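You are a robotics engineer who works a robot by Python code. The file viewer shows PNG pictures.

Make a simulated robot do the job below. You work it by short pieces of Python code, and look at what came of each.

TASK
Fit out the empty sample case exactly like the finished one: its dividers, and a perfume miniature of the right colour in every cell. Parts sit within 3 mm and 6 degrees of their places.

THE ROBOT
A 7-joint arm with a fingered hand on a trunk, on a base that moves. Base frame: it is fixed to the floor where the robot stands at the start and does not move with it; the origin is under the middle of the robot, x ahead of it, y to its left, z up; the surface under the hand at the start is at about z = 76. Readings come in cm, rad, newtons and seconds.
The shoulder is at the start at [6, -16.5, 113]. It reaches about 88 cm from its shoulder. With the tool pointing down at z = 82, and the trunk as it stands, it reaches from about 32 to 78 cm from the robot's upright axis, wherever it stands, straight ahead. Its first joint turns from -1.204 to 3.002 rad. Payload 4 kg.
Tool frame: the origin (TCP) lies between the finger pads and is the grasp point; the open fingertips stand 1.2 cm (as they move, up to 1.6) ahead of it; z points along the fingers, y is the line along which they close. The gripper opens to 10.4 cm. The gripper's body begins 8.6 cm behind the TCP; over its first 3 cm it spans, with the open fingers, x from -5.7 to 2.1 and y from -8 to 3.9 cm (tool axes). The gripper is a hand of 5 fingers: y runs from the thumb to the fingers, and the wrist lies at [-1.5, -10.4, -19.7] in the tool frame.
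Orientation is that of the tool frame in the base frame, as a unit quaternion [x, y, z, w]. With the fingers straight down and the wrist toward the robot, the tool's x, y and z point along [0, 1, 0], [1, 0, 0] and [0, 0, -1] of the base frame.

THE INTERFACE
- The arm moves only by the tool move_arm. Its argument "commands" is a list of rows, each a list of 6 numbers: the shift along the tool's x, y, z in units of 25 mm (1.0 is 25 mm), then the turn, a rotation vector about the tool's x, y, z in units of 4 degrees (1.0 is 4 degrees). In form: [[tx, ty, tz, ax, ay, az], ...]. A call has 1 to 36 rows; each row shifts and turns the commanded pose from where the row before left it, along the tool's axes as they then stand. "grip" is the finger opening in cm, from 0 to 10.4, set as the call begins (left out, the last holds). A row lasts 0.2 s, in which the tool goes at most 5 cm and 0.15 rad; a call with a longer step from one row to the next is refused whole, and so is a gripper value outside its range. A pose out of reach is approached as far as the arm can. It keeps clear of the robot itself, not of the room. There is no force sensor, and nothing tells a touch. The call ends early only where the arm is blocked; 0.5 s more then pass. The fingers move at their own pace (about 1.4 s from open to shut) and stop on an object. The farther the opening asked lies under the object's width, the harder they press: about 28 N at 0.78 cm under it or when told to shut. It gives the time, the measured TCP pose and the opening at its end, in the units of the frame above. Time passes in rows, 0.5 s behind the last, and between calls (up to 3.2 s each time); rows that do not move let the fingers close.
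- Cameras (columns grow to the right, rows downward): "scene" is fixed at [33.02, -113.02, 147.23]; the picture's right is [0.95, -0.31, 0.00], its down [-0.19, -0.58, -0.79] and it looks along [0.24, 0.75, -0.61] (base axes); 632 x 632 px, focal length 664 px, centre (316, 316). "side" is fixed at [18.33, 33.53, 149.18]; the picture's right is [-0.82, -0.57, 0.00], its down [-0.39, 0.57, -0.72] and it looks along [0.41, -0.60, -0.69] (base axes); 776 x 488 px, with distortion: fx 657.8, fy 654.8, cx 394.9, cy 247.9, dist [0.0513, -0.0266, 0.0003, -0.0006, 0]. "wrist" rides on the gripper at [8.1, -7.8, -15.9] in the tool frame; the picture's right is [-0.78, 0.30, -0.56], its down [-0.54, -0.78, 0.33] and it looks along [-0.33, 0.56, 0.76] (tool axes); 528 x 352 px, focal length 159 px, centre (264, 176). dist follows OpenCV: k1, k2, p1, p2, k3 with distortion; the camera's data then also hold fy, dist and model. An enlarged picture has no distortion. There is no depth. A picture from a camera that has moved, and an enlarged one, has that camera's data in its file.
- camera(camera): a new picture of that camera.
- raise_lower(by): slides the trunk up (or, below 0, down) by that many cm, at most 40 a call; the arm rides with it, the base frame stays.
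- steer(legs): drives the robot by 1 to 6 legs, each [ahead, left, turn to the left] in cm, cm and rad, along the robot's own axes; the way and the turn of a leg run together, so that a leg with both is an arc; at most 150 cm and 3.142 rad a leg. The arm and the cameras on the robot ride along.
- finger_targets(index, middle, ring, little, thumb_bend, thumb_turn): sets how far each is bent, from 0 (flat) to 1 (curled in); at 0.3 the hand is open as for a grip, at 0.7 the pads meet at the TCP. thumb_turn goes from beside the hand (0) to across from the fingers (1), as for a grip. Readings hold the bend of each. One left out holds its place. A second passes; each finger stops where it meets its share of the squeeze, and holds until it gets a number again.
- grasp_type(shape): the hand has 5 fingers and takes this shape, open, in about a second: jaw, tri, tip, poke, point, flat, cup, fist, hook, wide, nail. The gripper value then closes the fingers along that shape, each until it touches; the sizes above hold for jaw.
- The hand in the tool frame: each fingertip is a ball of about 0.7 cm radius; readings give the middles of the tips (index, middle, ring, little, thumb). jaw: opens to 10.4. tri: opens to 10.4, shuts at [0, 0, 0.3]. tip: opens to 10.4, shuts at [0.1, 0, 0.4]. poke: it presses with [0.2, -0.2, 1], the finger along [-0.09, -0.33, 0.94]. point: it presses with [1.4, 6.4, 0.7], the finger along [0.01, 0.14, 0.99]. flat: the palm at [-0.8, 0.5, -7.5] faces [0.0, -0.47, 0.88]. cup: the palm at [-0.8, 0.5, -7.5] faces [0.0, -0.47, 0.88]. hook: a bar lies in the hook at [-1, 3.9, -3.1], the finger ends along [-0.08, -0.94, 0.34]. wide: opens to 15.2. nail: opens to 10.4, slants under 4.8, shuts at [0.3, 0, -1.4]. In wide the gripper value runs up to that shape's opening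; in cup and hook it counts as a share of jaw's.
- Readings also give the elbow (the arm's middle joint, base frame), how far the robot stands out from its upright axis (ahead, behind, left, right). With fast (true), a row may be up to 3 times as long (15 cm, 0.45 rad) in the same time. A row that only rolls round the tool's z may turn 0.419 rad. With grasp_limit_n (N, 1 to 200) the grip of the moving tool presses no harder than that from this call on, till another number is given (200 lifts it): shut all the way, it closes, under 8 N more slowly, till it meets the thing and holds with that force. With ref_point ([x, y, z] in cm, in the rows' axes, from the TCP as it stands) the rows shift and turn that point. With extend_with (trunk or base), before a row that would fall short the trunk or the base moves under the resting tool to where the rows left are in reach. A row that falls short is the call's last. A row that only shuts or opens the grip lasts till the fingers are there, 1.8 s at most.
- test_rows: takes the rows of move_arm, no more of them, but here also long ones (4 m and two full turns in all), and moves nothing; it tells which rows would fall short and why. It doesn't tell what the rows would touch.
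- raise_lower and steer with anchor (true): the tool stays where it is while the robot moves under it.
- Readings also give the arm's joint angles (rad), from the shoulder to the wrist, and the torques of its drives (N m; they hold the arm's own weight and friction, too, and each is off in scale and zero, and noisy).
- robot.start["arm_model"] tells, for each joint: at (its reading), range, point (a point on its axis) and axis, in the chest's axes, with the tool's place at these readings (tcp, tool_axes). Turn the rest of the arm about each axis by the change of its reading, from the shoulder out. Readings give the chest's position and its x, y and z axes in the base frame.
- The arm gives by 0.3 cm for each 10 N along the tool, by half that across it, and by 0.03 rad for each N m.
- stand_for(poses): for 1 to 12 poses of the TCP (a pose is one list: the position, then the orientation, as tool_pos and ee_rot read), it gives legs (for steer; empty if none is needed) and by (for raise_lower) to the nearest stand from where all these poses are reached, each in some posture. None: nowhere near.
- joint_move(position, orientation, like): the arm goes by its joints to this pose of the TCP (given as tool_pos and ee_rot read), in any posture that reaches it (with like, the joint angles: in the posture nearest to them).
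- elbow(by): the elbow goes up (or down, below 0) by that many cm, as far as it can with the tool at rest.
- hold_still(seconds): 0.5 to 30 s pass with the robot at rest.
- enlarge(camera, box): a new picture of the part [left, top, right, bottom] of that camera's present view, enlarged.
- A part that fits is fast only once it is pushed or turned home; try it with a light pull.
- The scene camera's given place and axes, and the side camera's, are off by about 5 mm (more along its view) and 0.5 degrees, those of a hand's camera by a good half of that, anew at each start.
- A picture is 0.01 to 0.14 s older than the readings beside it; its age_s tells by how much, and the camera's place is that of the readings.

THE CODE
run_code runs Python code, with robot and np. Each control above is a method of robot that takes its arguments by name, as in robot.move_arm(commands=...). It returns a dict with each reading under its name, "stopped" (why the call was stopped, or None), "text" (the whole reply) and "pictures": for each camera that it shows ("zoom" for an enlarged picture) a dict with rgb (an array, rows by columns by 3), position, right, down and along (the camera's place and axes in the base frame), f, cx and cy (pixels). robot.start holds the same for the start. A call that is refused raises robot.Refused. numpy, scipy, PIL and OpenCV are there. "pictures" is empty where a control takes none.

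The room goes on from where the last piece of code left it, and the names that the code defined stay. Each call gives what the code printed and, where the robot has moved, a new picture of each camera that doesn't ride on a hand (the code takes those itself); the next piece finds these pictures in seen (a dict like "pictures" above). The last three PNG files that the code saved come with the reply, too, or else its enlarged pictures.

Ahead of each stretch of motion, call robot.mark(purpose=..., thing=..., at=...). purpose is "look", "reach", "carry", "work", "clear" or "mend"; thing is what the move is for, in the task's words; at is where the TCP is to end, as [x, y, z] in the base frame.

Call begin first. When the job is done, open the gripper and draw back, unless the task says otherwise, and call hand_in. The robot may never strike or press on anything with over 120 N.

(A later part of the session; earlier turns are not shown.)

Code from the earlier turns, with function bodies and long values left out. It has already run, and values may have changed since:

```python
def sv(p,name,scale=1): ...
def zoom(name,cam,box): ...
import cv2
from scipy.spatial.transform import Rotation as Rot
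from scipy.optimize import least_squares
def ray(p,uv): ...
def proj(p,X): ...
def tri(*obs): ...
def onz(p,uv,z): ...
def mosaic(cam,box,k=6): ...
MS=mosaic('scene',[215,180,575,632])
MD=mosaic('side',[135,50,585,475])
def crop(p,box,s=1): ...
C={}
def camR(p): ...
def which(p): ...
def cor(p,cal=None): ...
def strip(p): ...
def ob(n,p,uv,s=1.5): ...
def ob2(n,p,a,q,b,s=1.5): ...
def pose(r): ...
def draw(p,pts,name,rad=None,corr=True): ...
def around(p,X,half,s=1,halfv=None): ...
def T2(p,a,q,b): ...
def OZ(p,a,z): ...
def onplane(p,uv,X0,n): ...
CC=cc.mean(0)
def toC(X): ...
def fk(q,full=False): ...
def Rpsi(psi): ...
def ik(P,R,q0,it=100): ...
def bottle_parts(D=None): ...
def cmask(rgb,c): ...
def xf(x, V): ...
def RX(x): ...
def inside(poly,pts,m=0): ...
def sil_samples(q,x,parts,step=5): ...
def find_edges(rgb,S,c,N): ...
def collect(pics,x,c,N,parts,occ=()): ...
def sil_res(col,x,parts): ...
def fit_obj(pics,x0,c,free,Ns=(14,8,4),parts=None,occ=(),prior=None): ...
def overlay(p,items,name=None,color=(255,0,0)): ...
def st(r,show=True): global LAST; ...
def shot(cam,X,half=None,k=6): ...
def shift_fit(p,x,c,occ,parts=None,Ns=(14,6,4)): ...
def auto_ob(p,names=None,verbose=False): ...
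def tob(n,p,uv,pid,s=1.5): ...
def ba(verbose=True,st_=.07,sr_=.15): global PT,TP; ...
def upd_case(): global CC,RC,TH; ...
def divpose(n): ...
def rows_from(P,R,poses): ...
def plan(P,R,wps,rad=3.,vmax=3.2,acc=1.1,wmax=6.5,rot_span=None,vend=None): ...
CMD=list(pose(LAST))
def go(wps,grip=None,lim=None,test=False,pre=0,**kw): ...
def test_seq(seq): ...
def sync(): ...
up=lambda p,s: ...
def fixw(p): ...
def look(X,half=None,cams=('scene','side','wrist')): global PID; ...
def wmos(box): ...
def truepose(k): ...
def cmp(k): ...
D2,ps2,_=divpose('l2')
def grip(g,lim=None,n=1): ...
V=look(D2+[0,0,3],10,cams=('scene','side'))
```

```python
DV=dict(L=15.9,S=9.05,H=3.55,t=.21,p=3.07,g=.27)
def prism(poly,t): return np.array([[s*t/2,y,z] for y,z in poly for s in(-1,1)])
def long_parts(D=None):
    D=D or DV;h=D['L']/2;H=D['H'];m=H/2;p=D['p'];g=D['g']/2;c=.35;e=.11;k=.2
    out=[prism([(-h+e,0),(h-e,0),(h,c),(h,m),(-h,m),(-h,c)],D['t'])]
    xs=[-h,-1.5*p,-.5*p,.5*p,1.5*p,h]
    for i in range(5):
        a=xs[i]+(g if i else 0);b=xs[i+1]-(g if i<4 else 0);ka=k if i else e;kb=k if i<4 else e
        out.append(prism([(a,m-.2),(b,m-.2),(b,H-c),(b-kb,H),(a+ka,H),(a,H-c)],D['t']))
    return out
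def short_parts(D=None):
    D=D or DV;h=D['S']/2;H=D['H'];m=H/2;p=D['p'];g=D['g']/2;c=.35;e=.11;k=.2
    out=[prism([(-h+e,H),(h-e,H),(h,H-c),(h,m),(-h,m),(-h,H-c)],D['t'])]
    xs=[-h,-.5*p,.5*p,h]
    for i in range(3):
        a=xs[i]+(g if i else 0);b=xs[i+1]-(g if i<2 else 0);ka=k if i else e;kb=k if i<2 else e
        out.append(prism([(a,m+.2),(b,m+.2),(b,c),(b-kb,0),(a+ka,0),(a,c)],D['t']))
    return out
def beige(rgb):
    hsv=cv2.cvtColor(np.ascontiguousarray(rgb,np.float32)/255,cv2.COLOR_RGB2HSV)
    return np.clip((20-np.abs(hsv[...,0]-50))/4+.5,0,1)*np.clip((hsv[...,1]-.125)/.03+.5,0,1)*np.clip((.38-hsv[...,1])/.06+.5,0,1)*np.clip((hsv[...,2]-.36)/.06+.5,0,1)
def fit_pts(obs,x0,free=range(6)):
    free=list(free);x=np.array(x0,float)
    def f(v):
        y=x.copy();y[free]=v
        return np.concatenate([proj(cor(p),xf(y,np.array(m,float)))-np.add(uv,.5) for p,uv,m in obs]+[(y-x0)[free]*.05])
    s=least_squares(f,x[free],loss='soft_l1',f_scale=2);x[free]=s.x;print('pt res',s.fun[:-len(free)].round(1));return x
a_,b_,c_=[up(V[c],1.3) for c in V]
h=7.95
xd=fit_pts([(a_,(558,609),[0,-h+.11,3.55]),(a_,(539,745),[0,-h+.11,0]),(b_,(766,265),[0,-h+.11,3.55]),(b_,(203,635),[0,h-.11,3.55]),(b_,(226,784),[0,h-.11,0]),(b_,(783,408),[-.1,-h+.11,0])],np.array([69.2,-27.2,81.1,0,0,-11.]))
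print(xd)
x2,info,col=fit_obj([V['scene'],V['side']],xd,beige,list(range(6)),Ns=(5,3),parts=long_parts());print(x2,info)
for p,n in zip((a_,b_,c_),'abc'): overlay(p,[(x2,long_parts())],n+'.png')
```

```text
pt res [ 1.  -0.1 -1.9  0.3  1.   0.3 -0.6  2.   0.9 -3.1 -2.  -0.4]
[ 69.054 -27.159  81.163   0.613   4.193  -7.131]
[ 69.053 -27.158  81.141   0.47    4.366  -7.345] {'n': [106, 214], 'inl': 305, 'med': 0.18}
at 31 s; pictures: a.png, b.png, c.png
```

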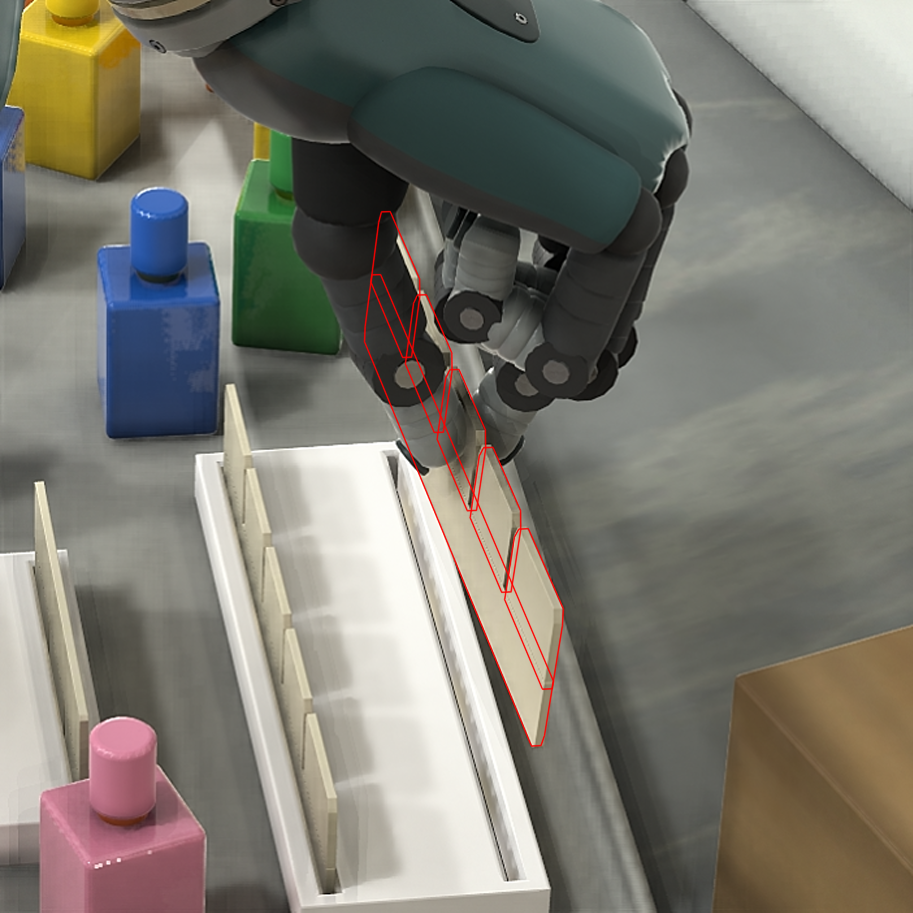

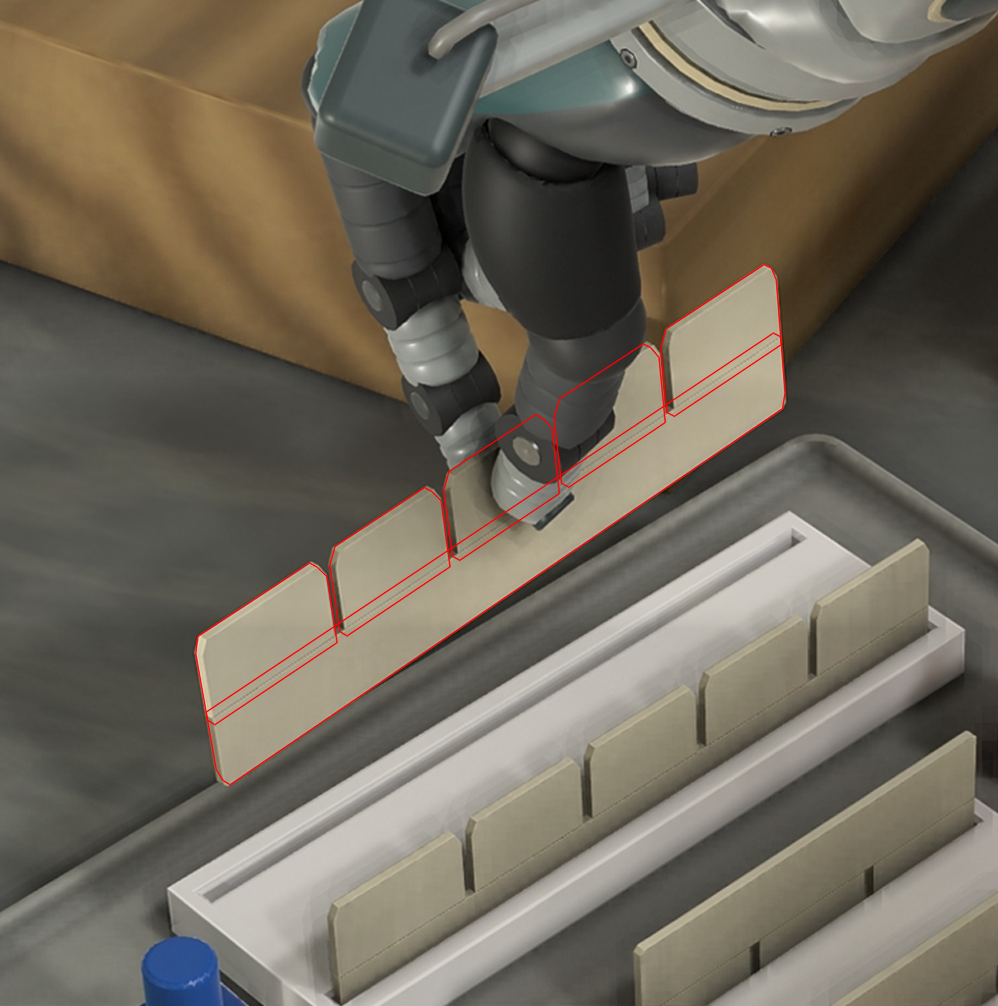

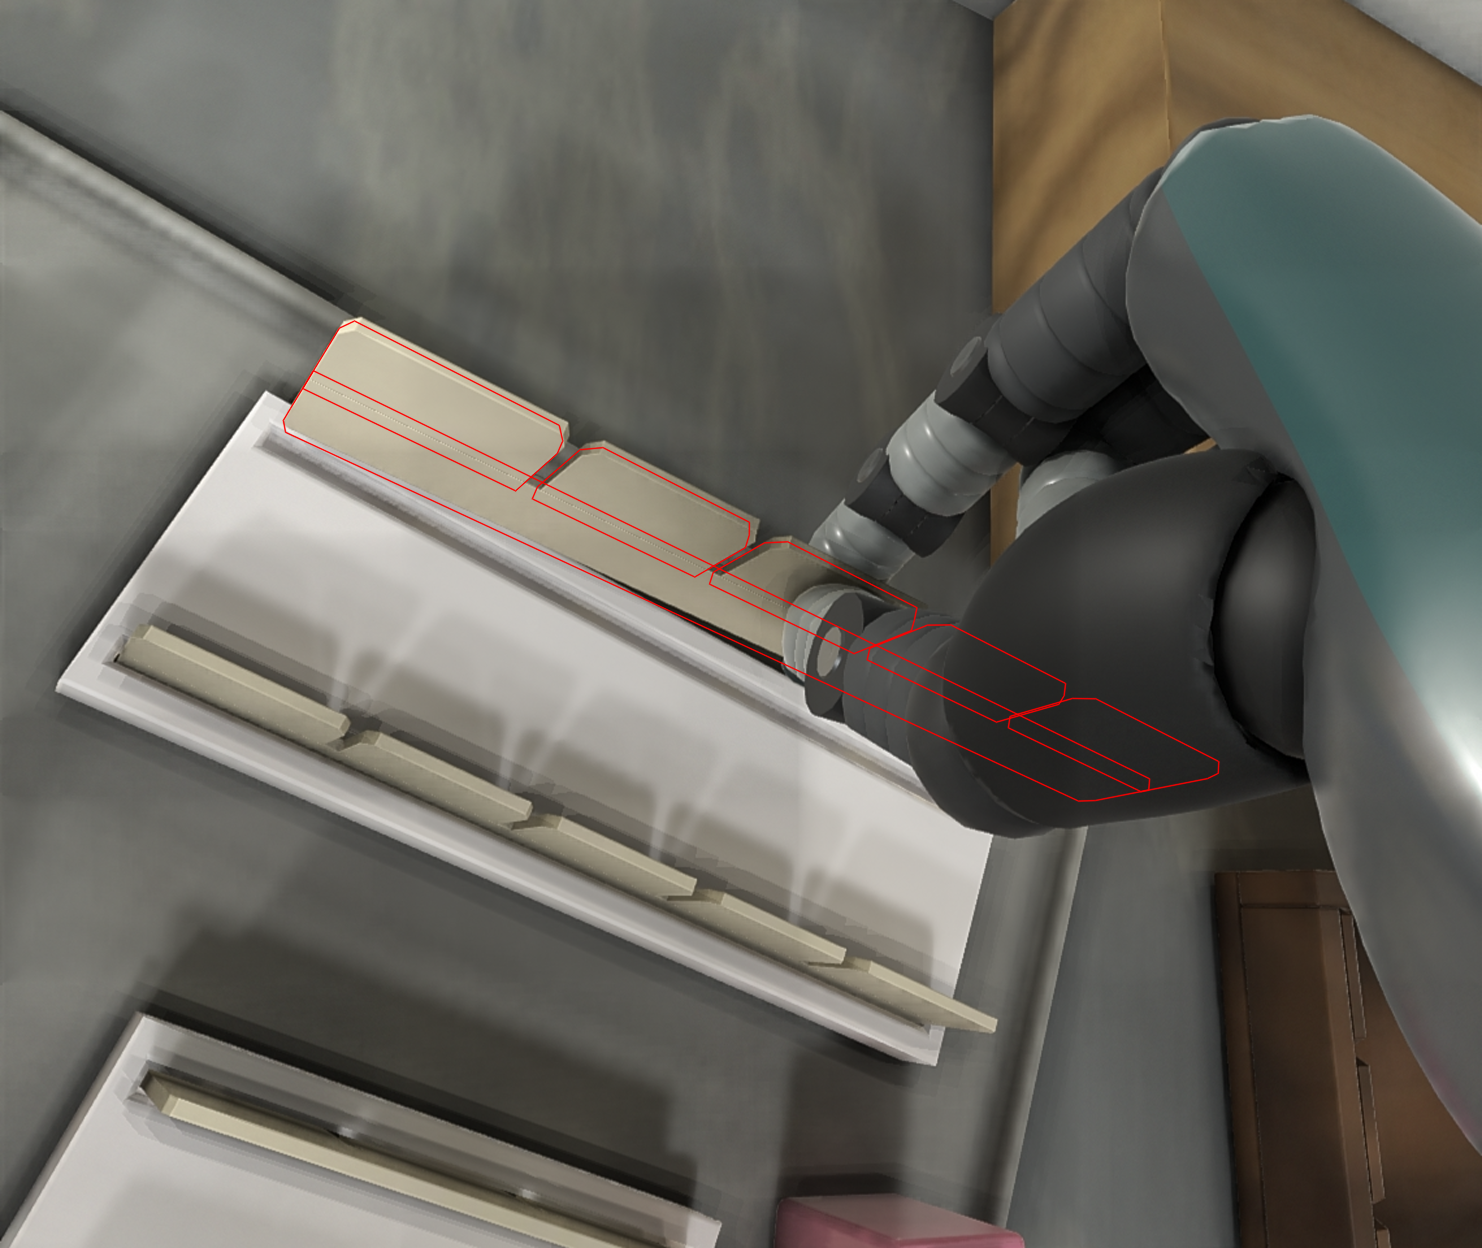

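```python
CD=dict(W=10.55,L=17.5,H=2.95)
def case_parts(D=None):
    D=D or CD;a,b,H=D['W']/2,D['L']/2,D['H'];e=.05;V=[]
    for sx in(-1,1):
        for sy in(-1,1):
            for z,sz in((-H,1),(0,-1)): V+=[[sx*a,sy*(b-e),z+sz*e],[sx*(a-e),sy*b,z+sz*e],[sx*(a-e),sy*(b-e),z]]
    return [np.array(V)]
def brown(rgb):
    hsv=cv2.cvtColor(np.ascontiguousarray(rgb,np.float32)/255,cv2.COLOR_RGB2HSV)
    return np.clip((16-np.abs(hsv[...,0]-22))/4+.5,0,1)*np.clip((hsv[...,1]-.27)/.08+.5,0,1)
xc=np.array([*CC,0,0,TH])
for N in (6,4,3):
    col=collect([MS,MD],xc,brown,N,case_parts())
    def f(v): return sil_res(col,np.array([*v[:3],0,0,v[3]]),case_parts(dict(W=v[4],L=v[5],H=v[6])))
    s=least_squares(f,[*xc[:3],xc[5],CD['W'],CD['L'],CD['H']],loss='cauchy',f_scale=1);v=s.x
    xc=np.array([*v[:3],0,0,v[3]]);CD.update(W=v[4],L=v[5],H=v[6]);print(v,[len(c[1]) for c in col],np.median(np.abs(s.fun)),np.sqrt(np.diag(np.linalg.inv(s.jac.T@s.jac))))
print(CC,TH)
def slotmodel():
    out=[]
    for v in(-1,1):
        for u in(-1.535,1.535):
            out.append(np.array([[u+s*w,v*7.62,z] for s in(-1,1) for w,z in((.135,-2.3),(.135,-.35))]))
    out.append(np.array([[a*4.5,b*8.03,0] for a in(-1,1) for b in(-1,1)]))
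    return out
overlay(C['se'],[(xc,case_parts()),(xc,slotmodel())],'a.png');overlay(C['de'],[(xc,case_parts()),(xc,slotmodel())],'b.png');
```

```text
[ 64.037 -53.153  79.397   7.394  10.674  17.635   3.161] [406, 295] 0.19894171092183166 [0.002 0.003 0.006 0.016 0.005 0.009 0.01 ]
[ 64.039 -53.15   79.394   7.399  10.671  17.641   3.169] [440, 300] 0.20136111413726532 [0.002 0.003 0.005 0.016 0.005 0.009 0.01 ]
[ 64.039 -53.15   79.395   7.399  10.67   17.639   3.172] [439, 301] 0.2030938785313883 [0.002 0.003 0.006 0.016 0.006 0.009 0.01 ]
[ 64.022 -53.154  79.388] 7.335984437018084
at 31 s; pictures: a.png, b.png
```

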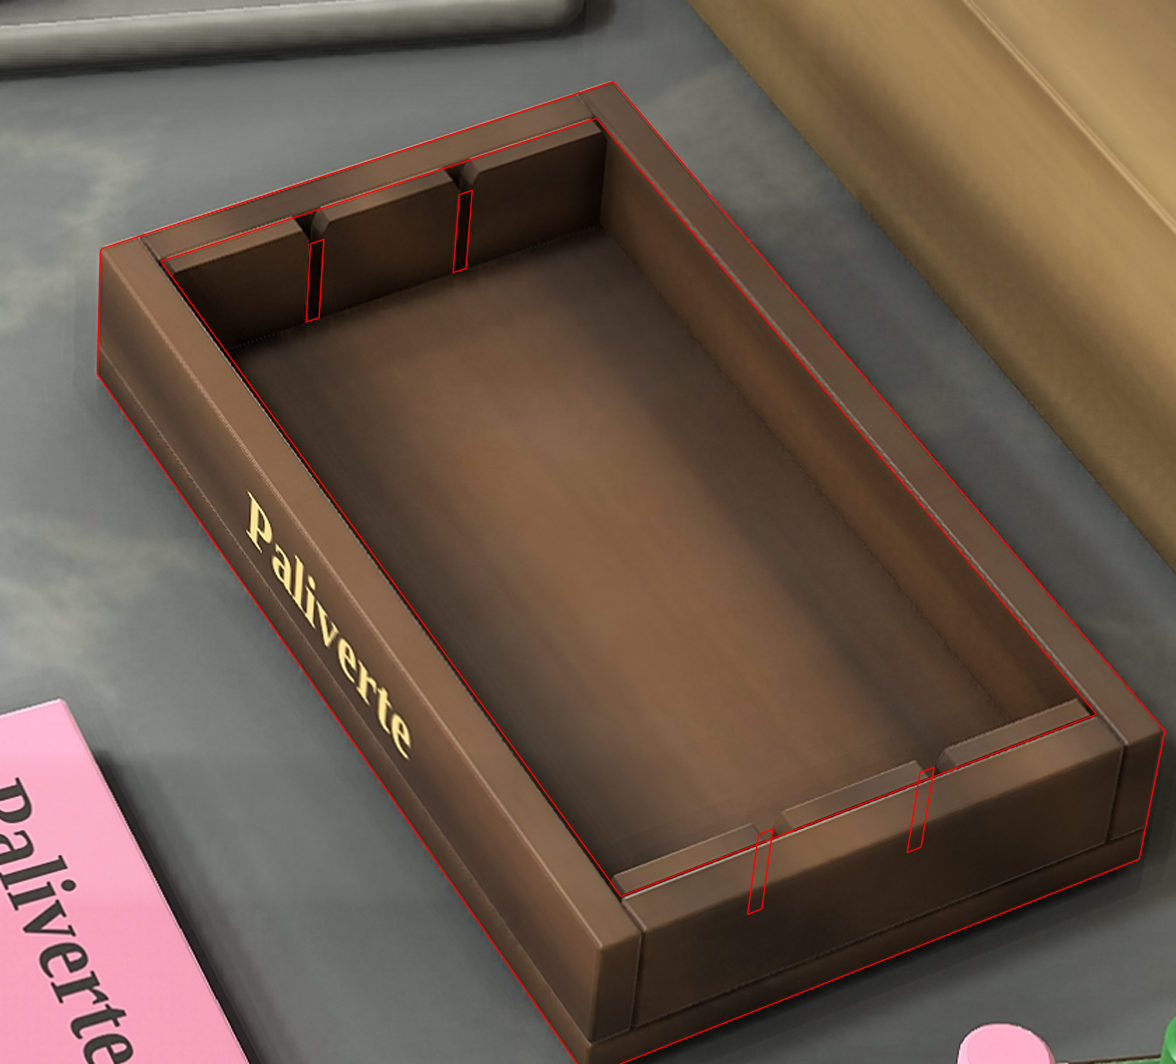

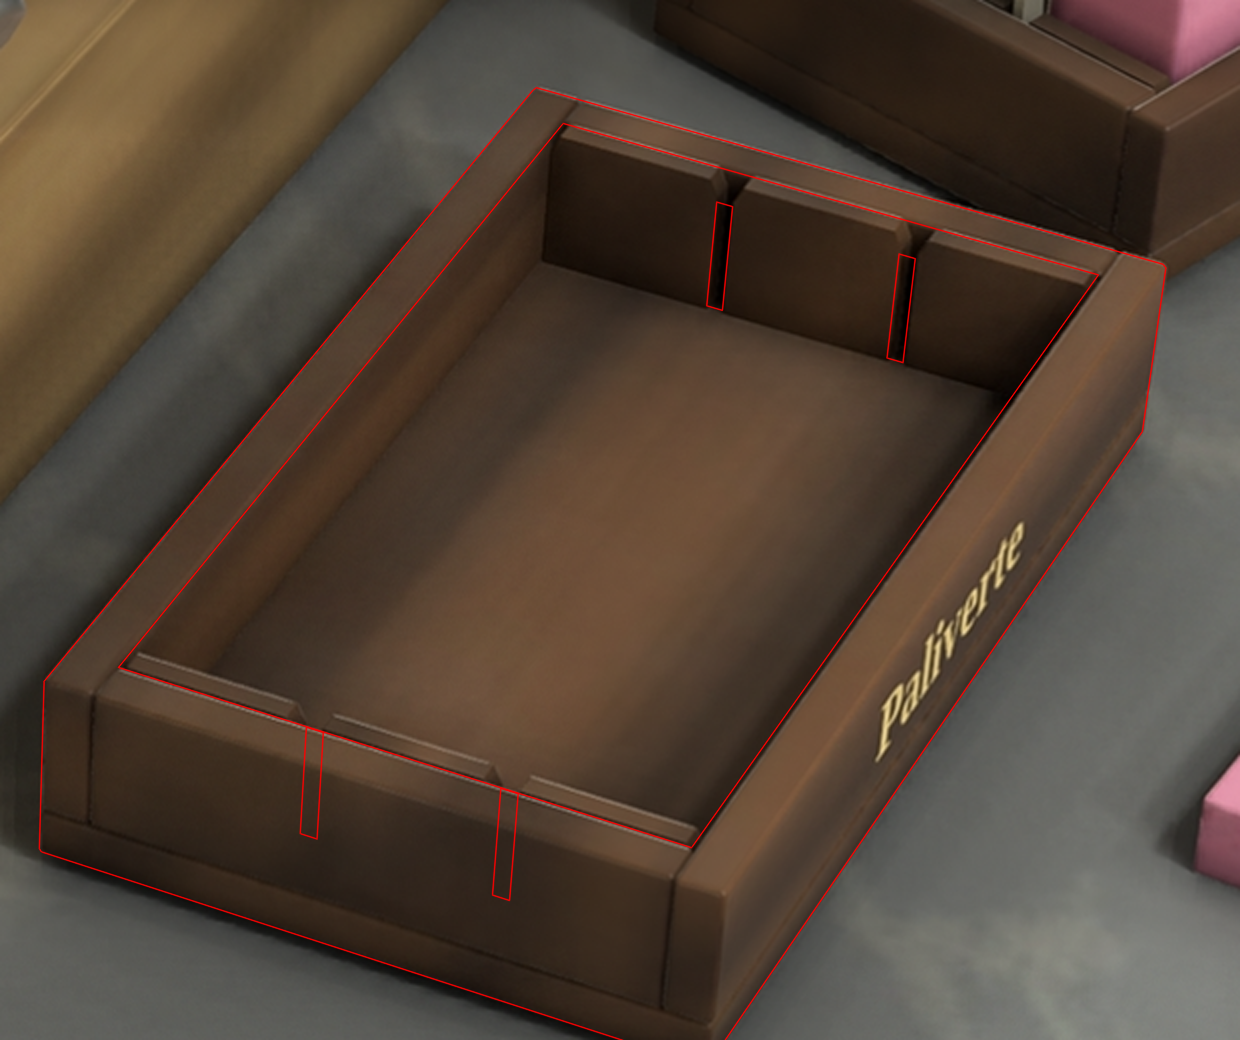

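```python
ZF=-2.3
def case_pose(u,v,z,dyaw=0):
    return xf(xc,np.array([u,v,z],float)),Rot.from_rotvec([0,0,np.radians(xc[5]+dyaw)]).as_matrix()
def rel_of(x,PR=None):
    P,R=PR or CMD;return (x[:3]-P)@R,R.T@RX(x)
def hand_for(rel,Po,Ro):
    R=Ro@rel[1].T;return Po-R@rel[0],R
def x_of(Po,Ro):
    z=Ro[:,2];ax=np.cross([0,0,1],z);s=np.linalg.norm(ax);rv=ax/max(s,1e-12)*np.arctan2(s,z[2])
    Rz=Rot.from_rotvec(rv).as_matrix().T@Ro
    return np.array([*Po,*np.degrees(rv[:2]),np.degrees(np.arctan2(Rz[1,0],Rz[0,0]))])
def pred(rel,PR=None):
    P,R=PR or CMD;return x_of(P+R@rel[0],R@rel[1])
def in_case(x):
    Rc=RX(xc);return x_of((x[:3]-xc[:3])@Rc,Rc.T@RX(x))
rel=rel_of(x2);print(rel)
Ph,Rh=hand_for(rel,*case_pose(1.535,0,.6));print(Ph)
wps=[(CMD[0]+Ph)/2+[0,0,2.5],(Ph,Rh)]
go(wps,rad=20,test=True)
robot.mark(purpose='carry',thing='long divider',at=[float(v) for v in Ph-[0,0,2.9]])
r=go(wps,rad=20,vmax=2.8,acc=.7)
xp=pred(rel);V=look(xp[:3]+[0,0,1],10,cams=('scene','side'));V['wrist']=wmos([150,130,340,290])
x3,info,col=fit_obj([V['scene'],V['side']],xp,beige,list(range(6)),Ns=(10,5,3),parts=long_parts());print(xp,x3,info,in_case(x3))
for c,n in zip(V,'abc'): overlay(up(V[c],1.3),[(x3,long_parts()),(xc,case_parts())],n+'.png')
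```

```text
(array([ 0.299, -0.414,  3.141]), array([[ 0.073,  0.997,  0.007],
       [ 0.994, -0.074,  0.076],
       [ 0.077,  0.002, -0.997]]))
[ 65.752 -53.264  83.156]
13 every row is in reach
fingertips at the last pose, as now bent (base frame): [[66.2, -53.0, 82.8], [65.1, -54.3, 89.0], [64.9, -55.9, 89.5], [64.8, -57.1, 90.1], [65.0, -53.3, 82.8]]
t 34.2 P [ 65.79 -53.3   83.16] psi 2.98 zdir [4.109 0.836] open 0.07 stopped None 
 q [1.511, 1.271, -1.84, 1.754, -2.145, 0.642, -2.382] tau [11.3, 0.91, 10.66, 0.31, -0.33, -0.56, -0.06] 
 tips [[0.1, 0.6, 0.44], [-0.96, -0.21, -5.91], [-2.46, -0.43, -6.5], [-3.73, -0.61, -7.08], [-0.02, -0.65, 0.19]] [0.7, 1.0, 1.0, 1.0, 0.69, 1.0]
 rows 16 err [ 0.038 -0.036  0.004] [ 0.193  0.232 -0.163]
[ 65.561 -52.952  79.995   0.     -0.      7.399] [ 65.61  -52.888  79.927  -0.571   2.871   8.555] {'n': [187, 108], 'inl': 290, 'med': 0.08} [ 1.592  0.058  0.532 -0.196  2.92   1.156]
at 35 s; pictures: scene, side, a.png, b.png, c.png
```

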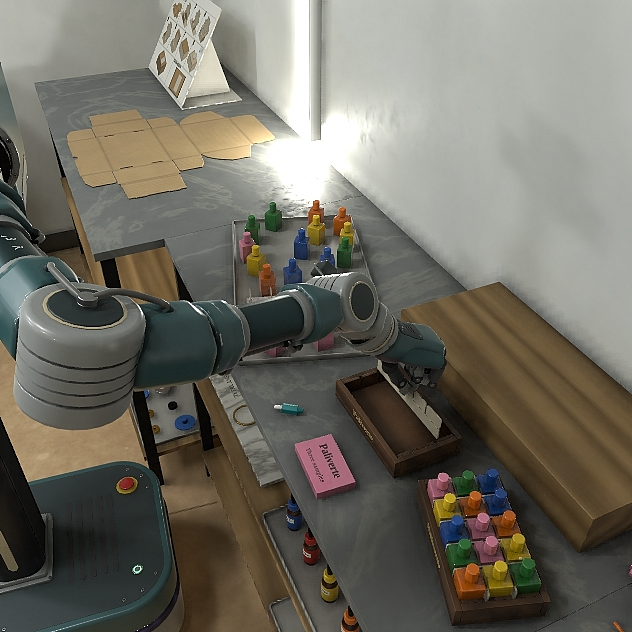

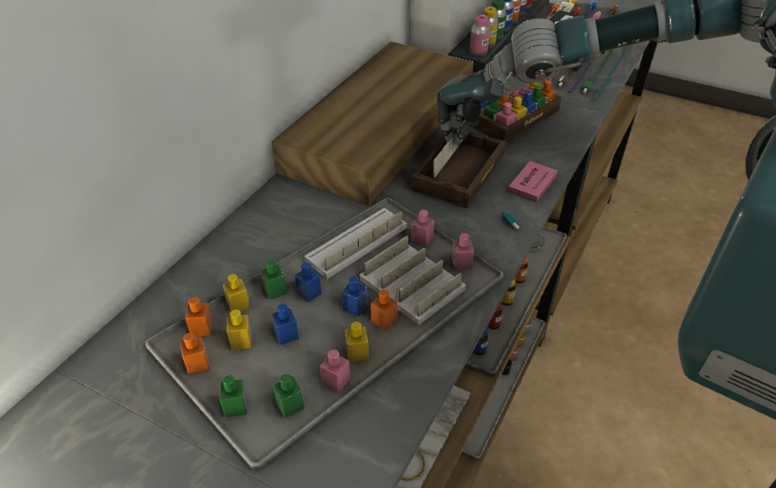

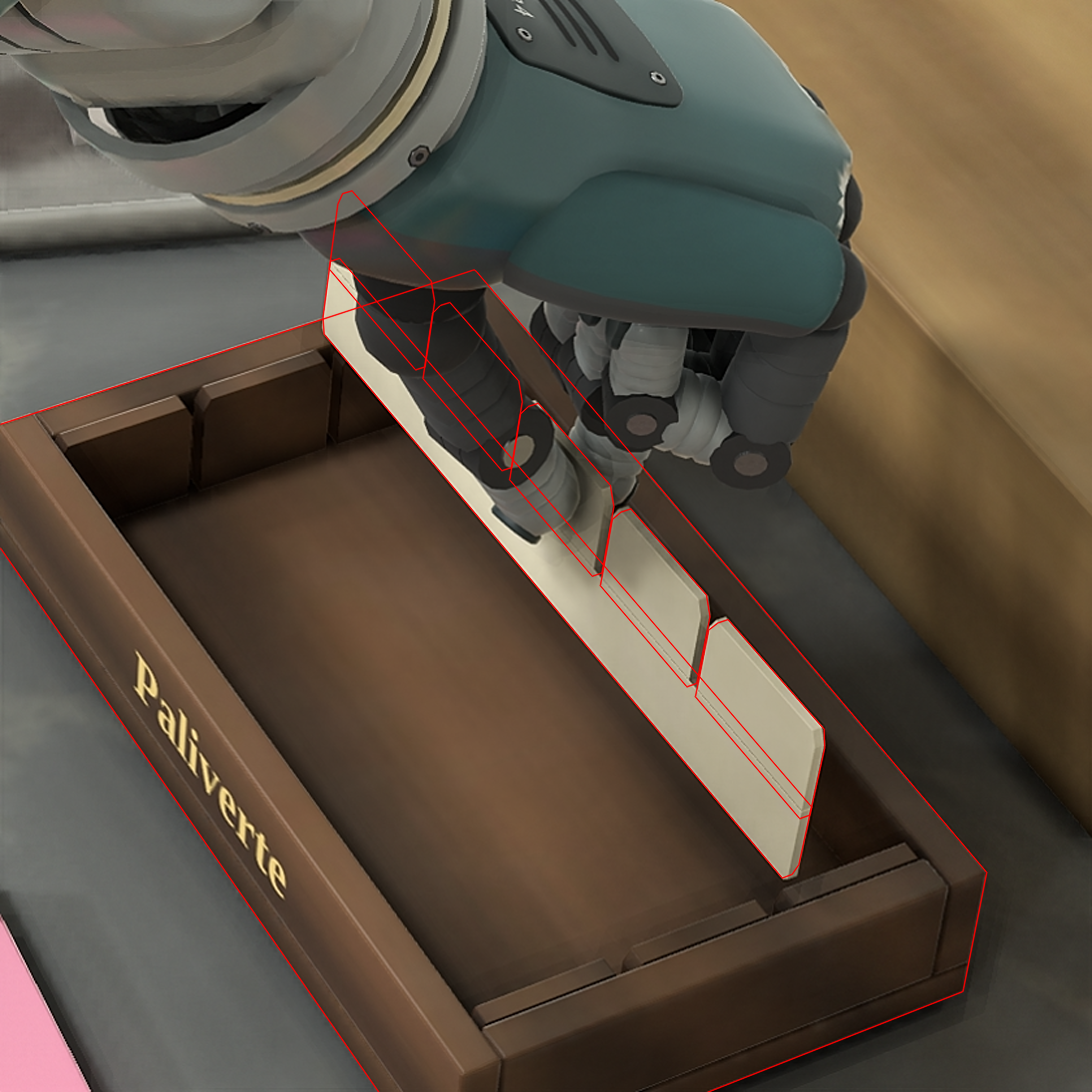

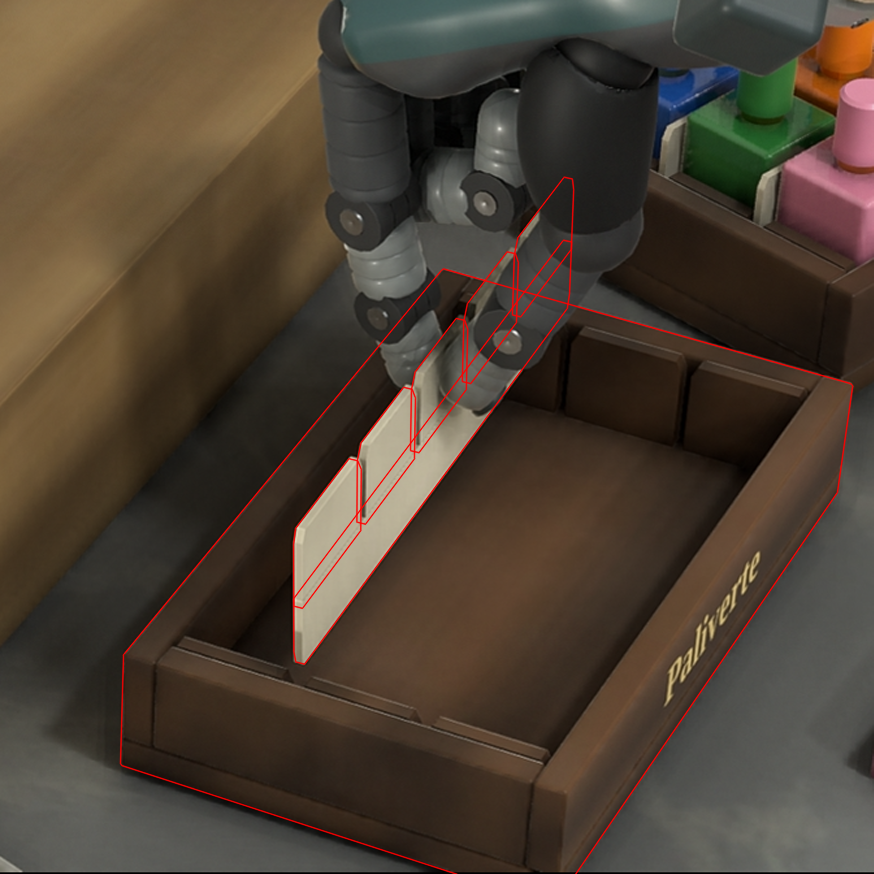

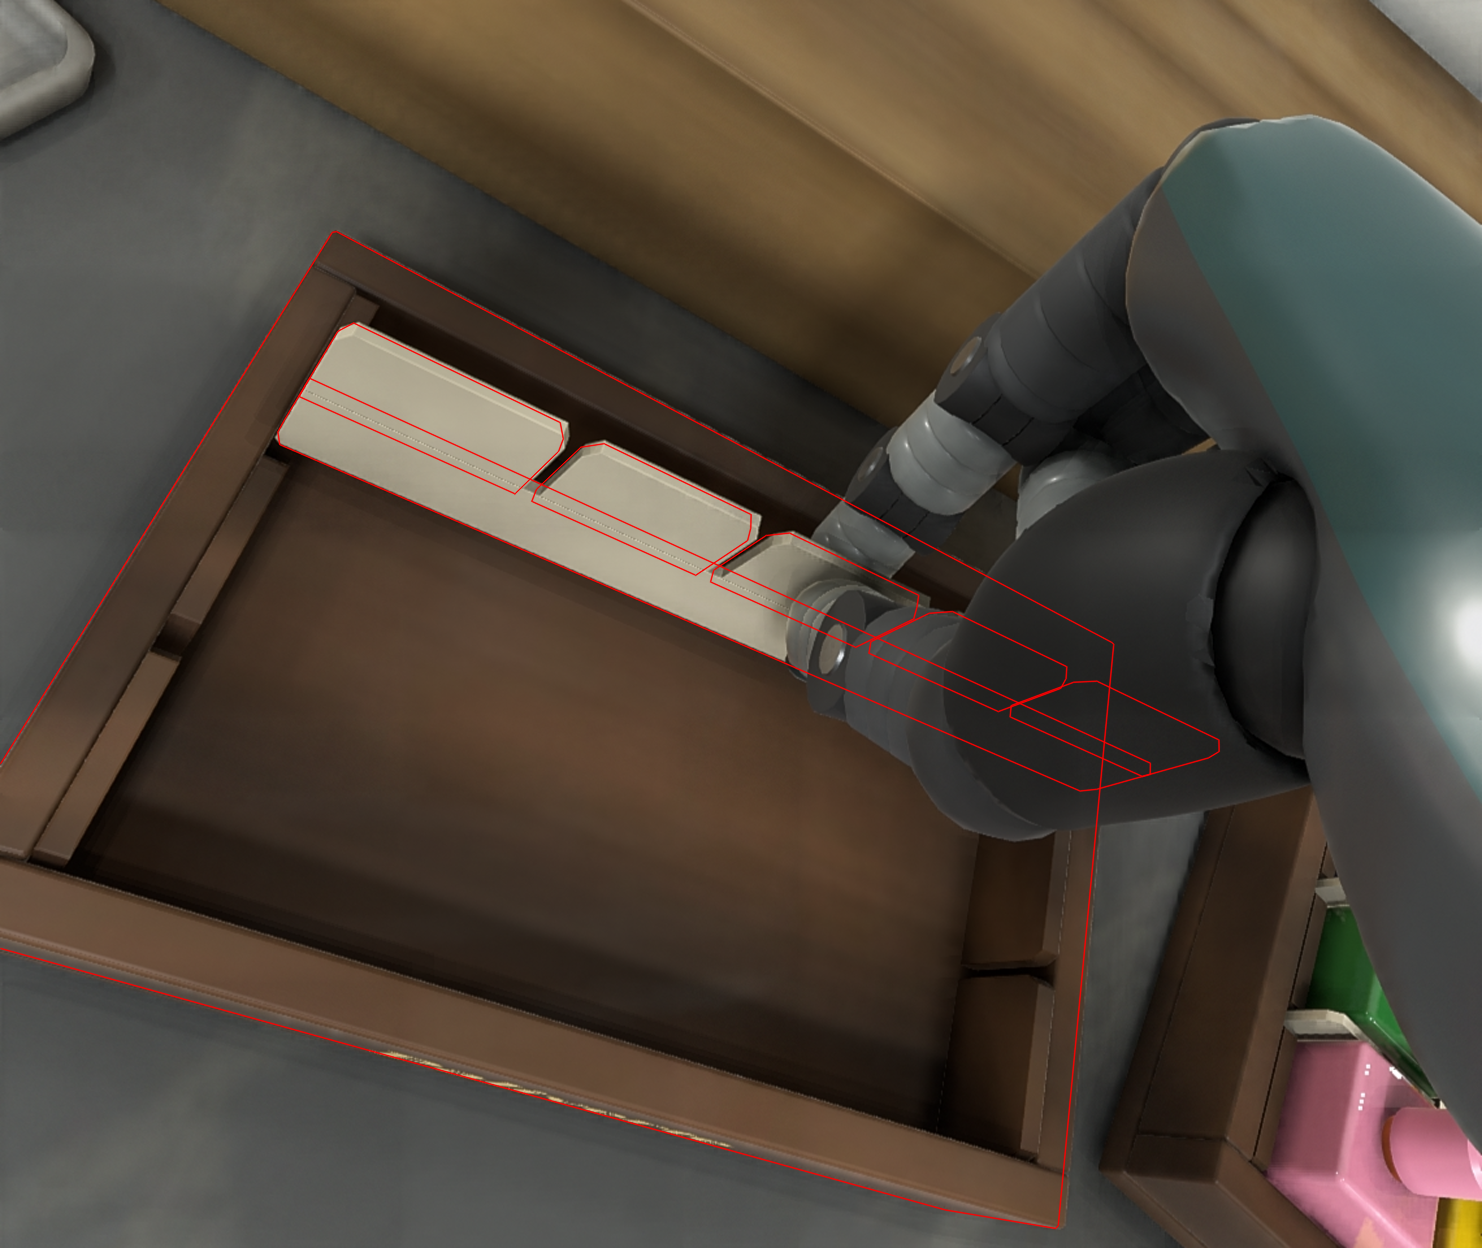

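```python
def meas_div(xp,parts,half=10,Ns=(10,5,3),save=True,wrist=False):
    global V
    V=look(xp[:3]+[0,0,1.5],half,cams=('scene','side'))
    x,info,col=fit_obj([V['scene'],V['side']],xp,beige,list(range(6)),Ns=Ns,parts=parts)
    print('meas',x,info,'in case',in_case(x))
    if wrist:V['wrist']=wmos([150,130,340,290])
    if save:
        for c,n in zip(V,'abc'): overlay(up(V[c],1.2),[(x,parts),(xc,case_parts())],n+'.png')
    return x
x4=meas_div(x3,long_parts(),save=False)
rel=rel_of(x4)
Pa,Ra=hand_for(rel,*case_pose(1.535,0,.3));Pb,Rb=hand_for(rel,*case_pose(1.535,0,-.7))
def rows_go(poses,grip=None):
    rows=rows_from(CMD[0],CMD[1],poses);a={} if grip is None else {'grip':grip}
    r=robot.move_arm(commands=rows,**a);CMD[0],CMD[1]=poses[-1];st(r)
    P,R=pose(r);print(' rows',len(rows),'err',P-CMD[0],np.degrees(Rot.from_matrix(R@CMD[1].T).as_rotvec()))
    if r['stopped']:print(r['text'])
    return r
def lerp(A,Bb,ts):
    rv=Rot.from_matrix(Bb[1]@A[1].T).as_rotvec()
    return [(A[0]+(Bb[0]-A[0])*t,Rot.from_rotvec(rv*t).as_matrix()@A[1]) for t in ts]
if np.abs(x4-x3)[3:].max()<1.5:
    rows_go(lerp(tuple(CMD),(Pa,Ra),[.4,.8,1])+lerp((Pa,Ra),(Pb,Rb),[.15,.4,.7,1]))
    x5=meas_div(pred(rel),long_parts(),wrist=True)
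```

```text
meas [ 65.614 -52.882  79.932  -0.59    2.859   8.558] {'n': [187, 107], 'inl': 287, 'med': 0.1} in case [ 1.596  0.063  0.537 -0.217  2.911  1.159]
t 36.8 P [ 65.47 -53.4   81.92] psi 1.97 zdir [7.338 1.181] open 0.07 stopped None 
 q [1.452, 1.288, -1.827, 1.777, -2.297, 0.583, -2.25] tau [11.09, 1.89, 10.57, 0.33, -0.48, -0.42, -0.01] 
 tips [[0.1, 0.6, 0.44], [-0.96, -0.21, -5.91], [-2.46, -0.43, -6.5], [-3.73, -0.61, -7.08], [-0.02, -0.65, 0.19]] [0.7, 1.0, 1.0, 1.0, 0.69, 1.0]
 rows 7 err [-0.061 -0.033  0.002] [ 0.081 -0.135  0.027]
meas [ 65.574 -53.146  78.786  -4.616  -1.039   7.401] {'n': [171, 89], 'inl': 253, 'med': 0.08} in case [ 1.523 -0.194 -0.609 -4.712 -0.436  0.002]
at 37 s; pictures: scene, side, a.png, b.png, c.png
```

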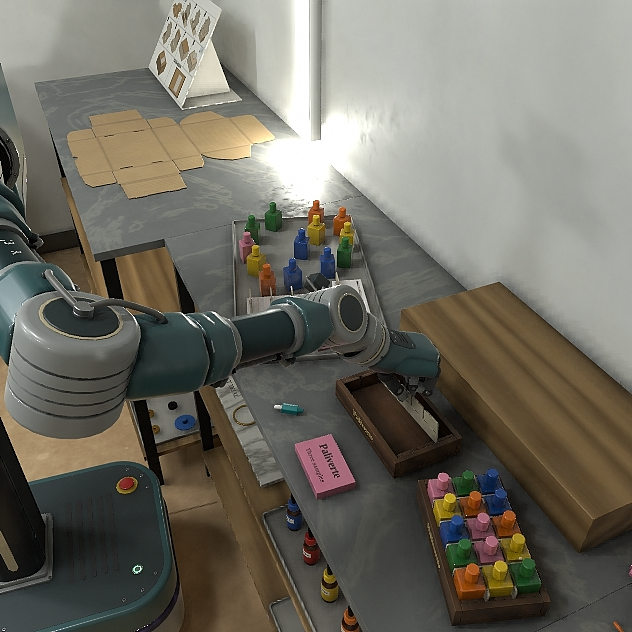

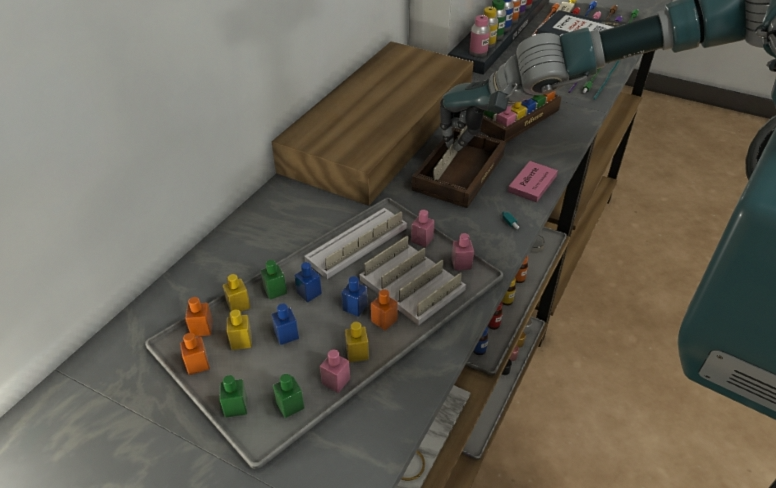

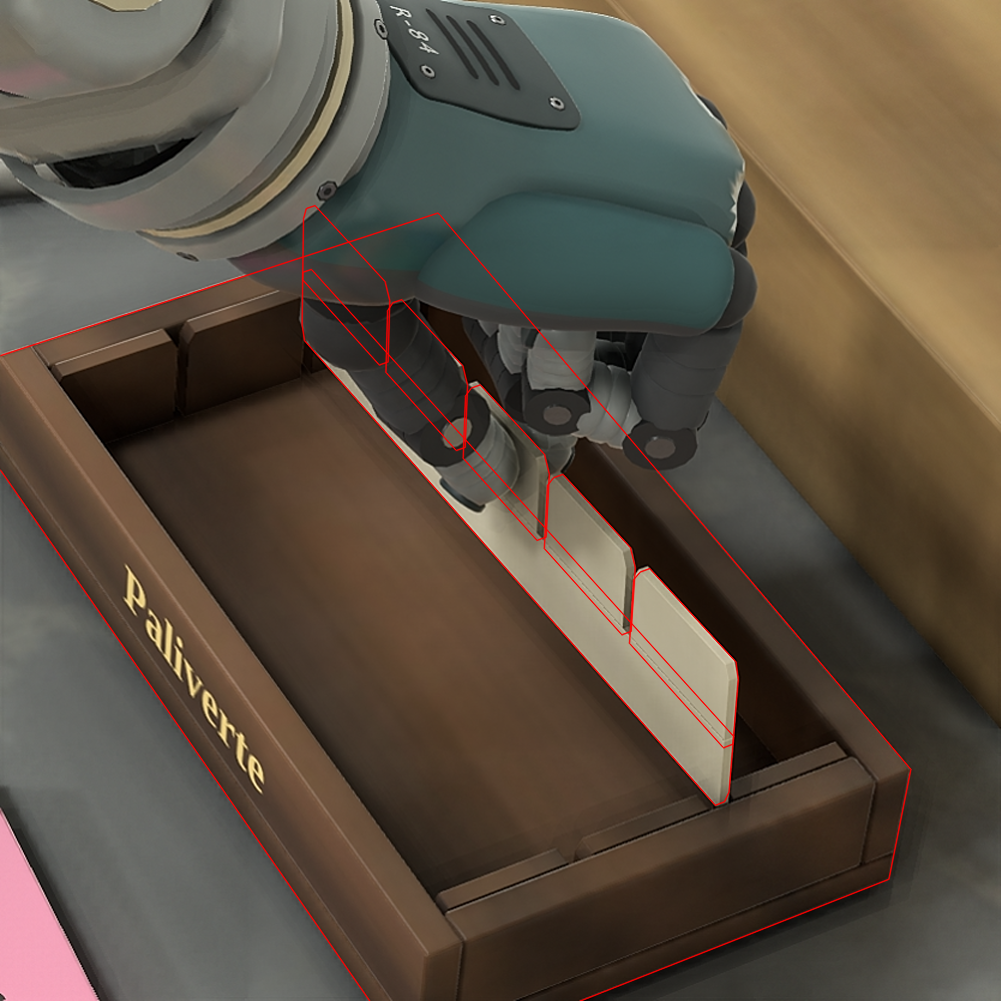

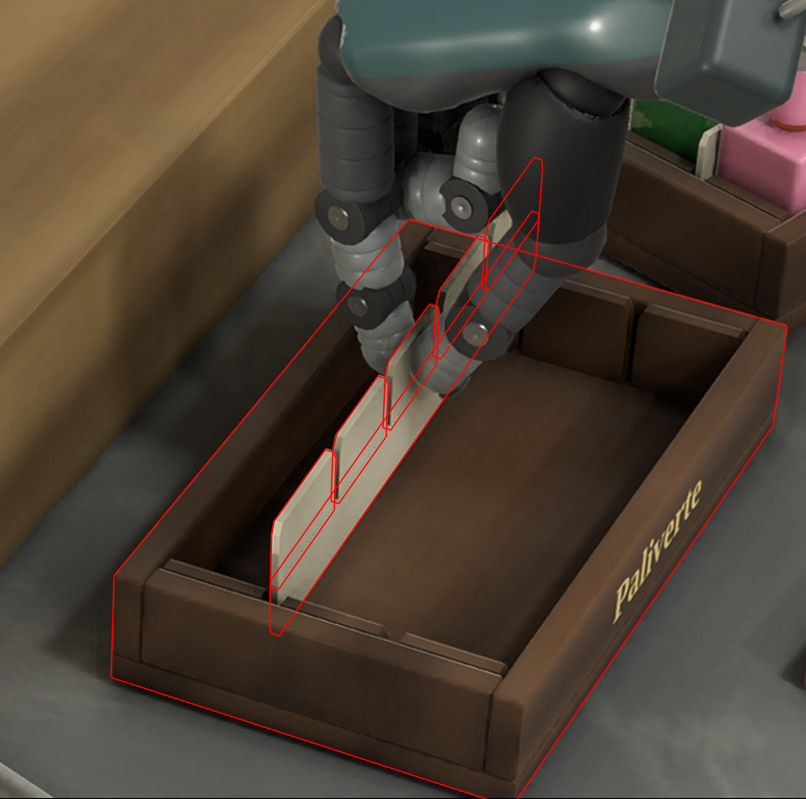

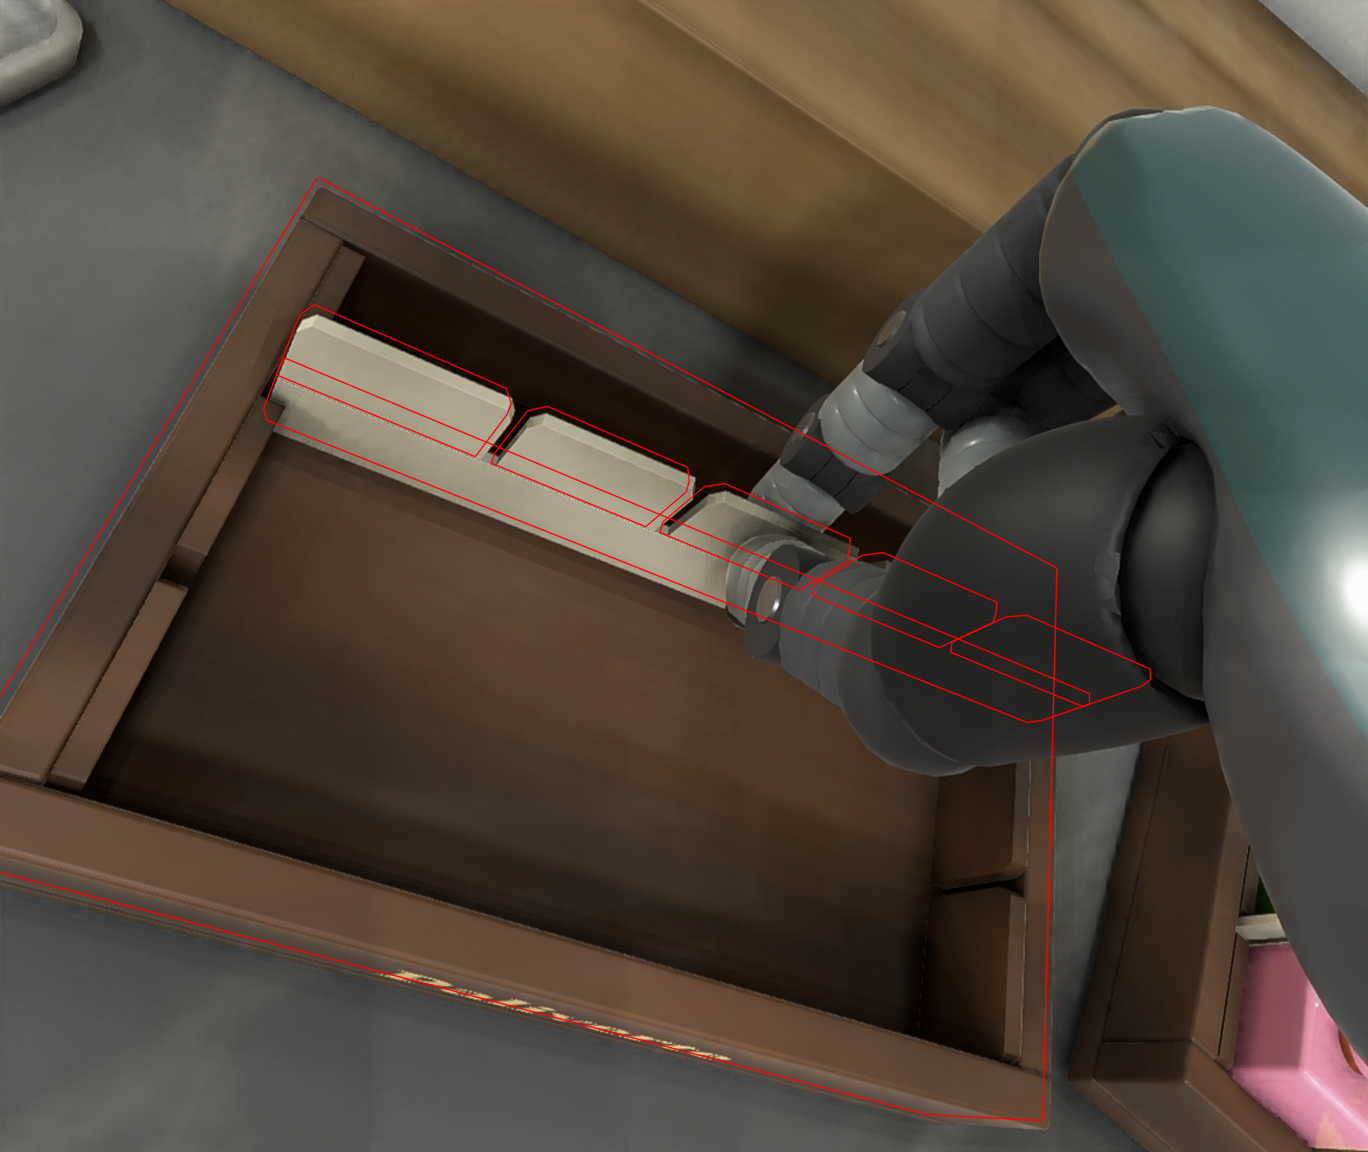

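```python
Xn=xf(xc,np.array([1.535,-7.9,0]))
sv(around(V['scene'],Xn,70,6),'a.png')
sv(around(shot('side',xf(xc,np.array([1.535,7.9,0]))),xf(xc,np.array([1.535,7.9,0])),70,6),'b.png')
sv(around(V['wrist'],xf(xc,np.array([1.535,7.9,0])),100,4),'c.png')
```

```text
at 37 s; pictures: a.png, b.png, c.png
```

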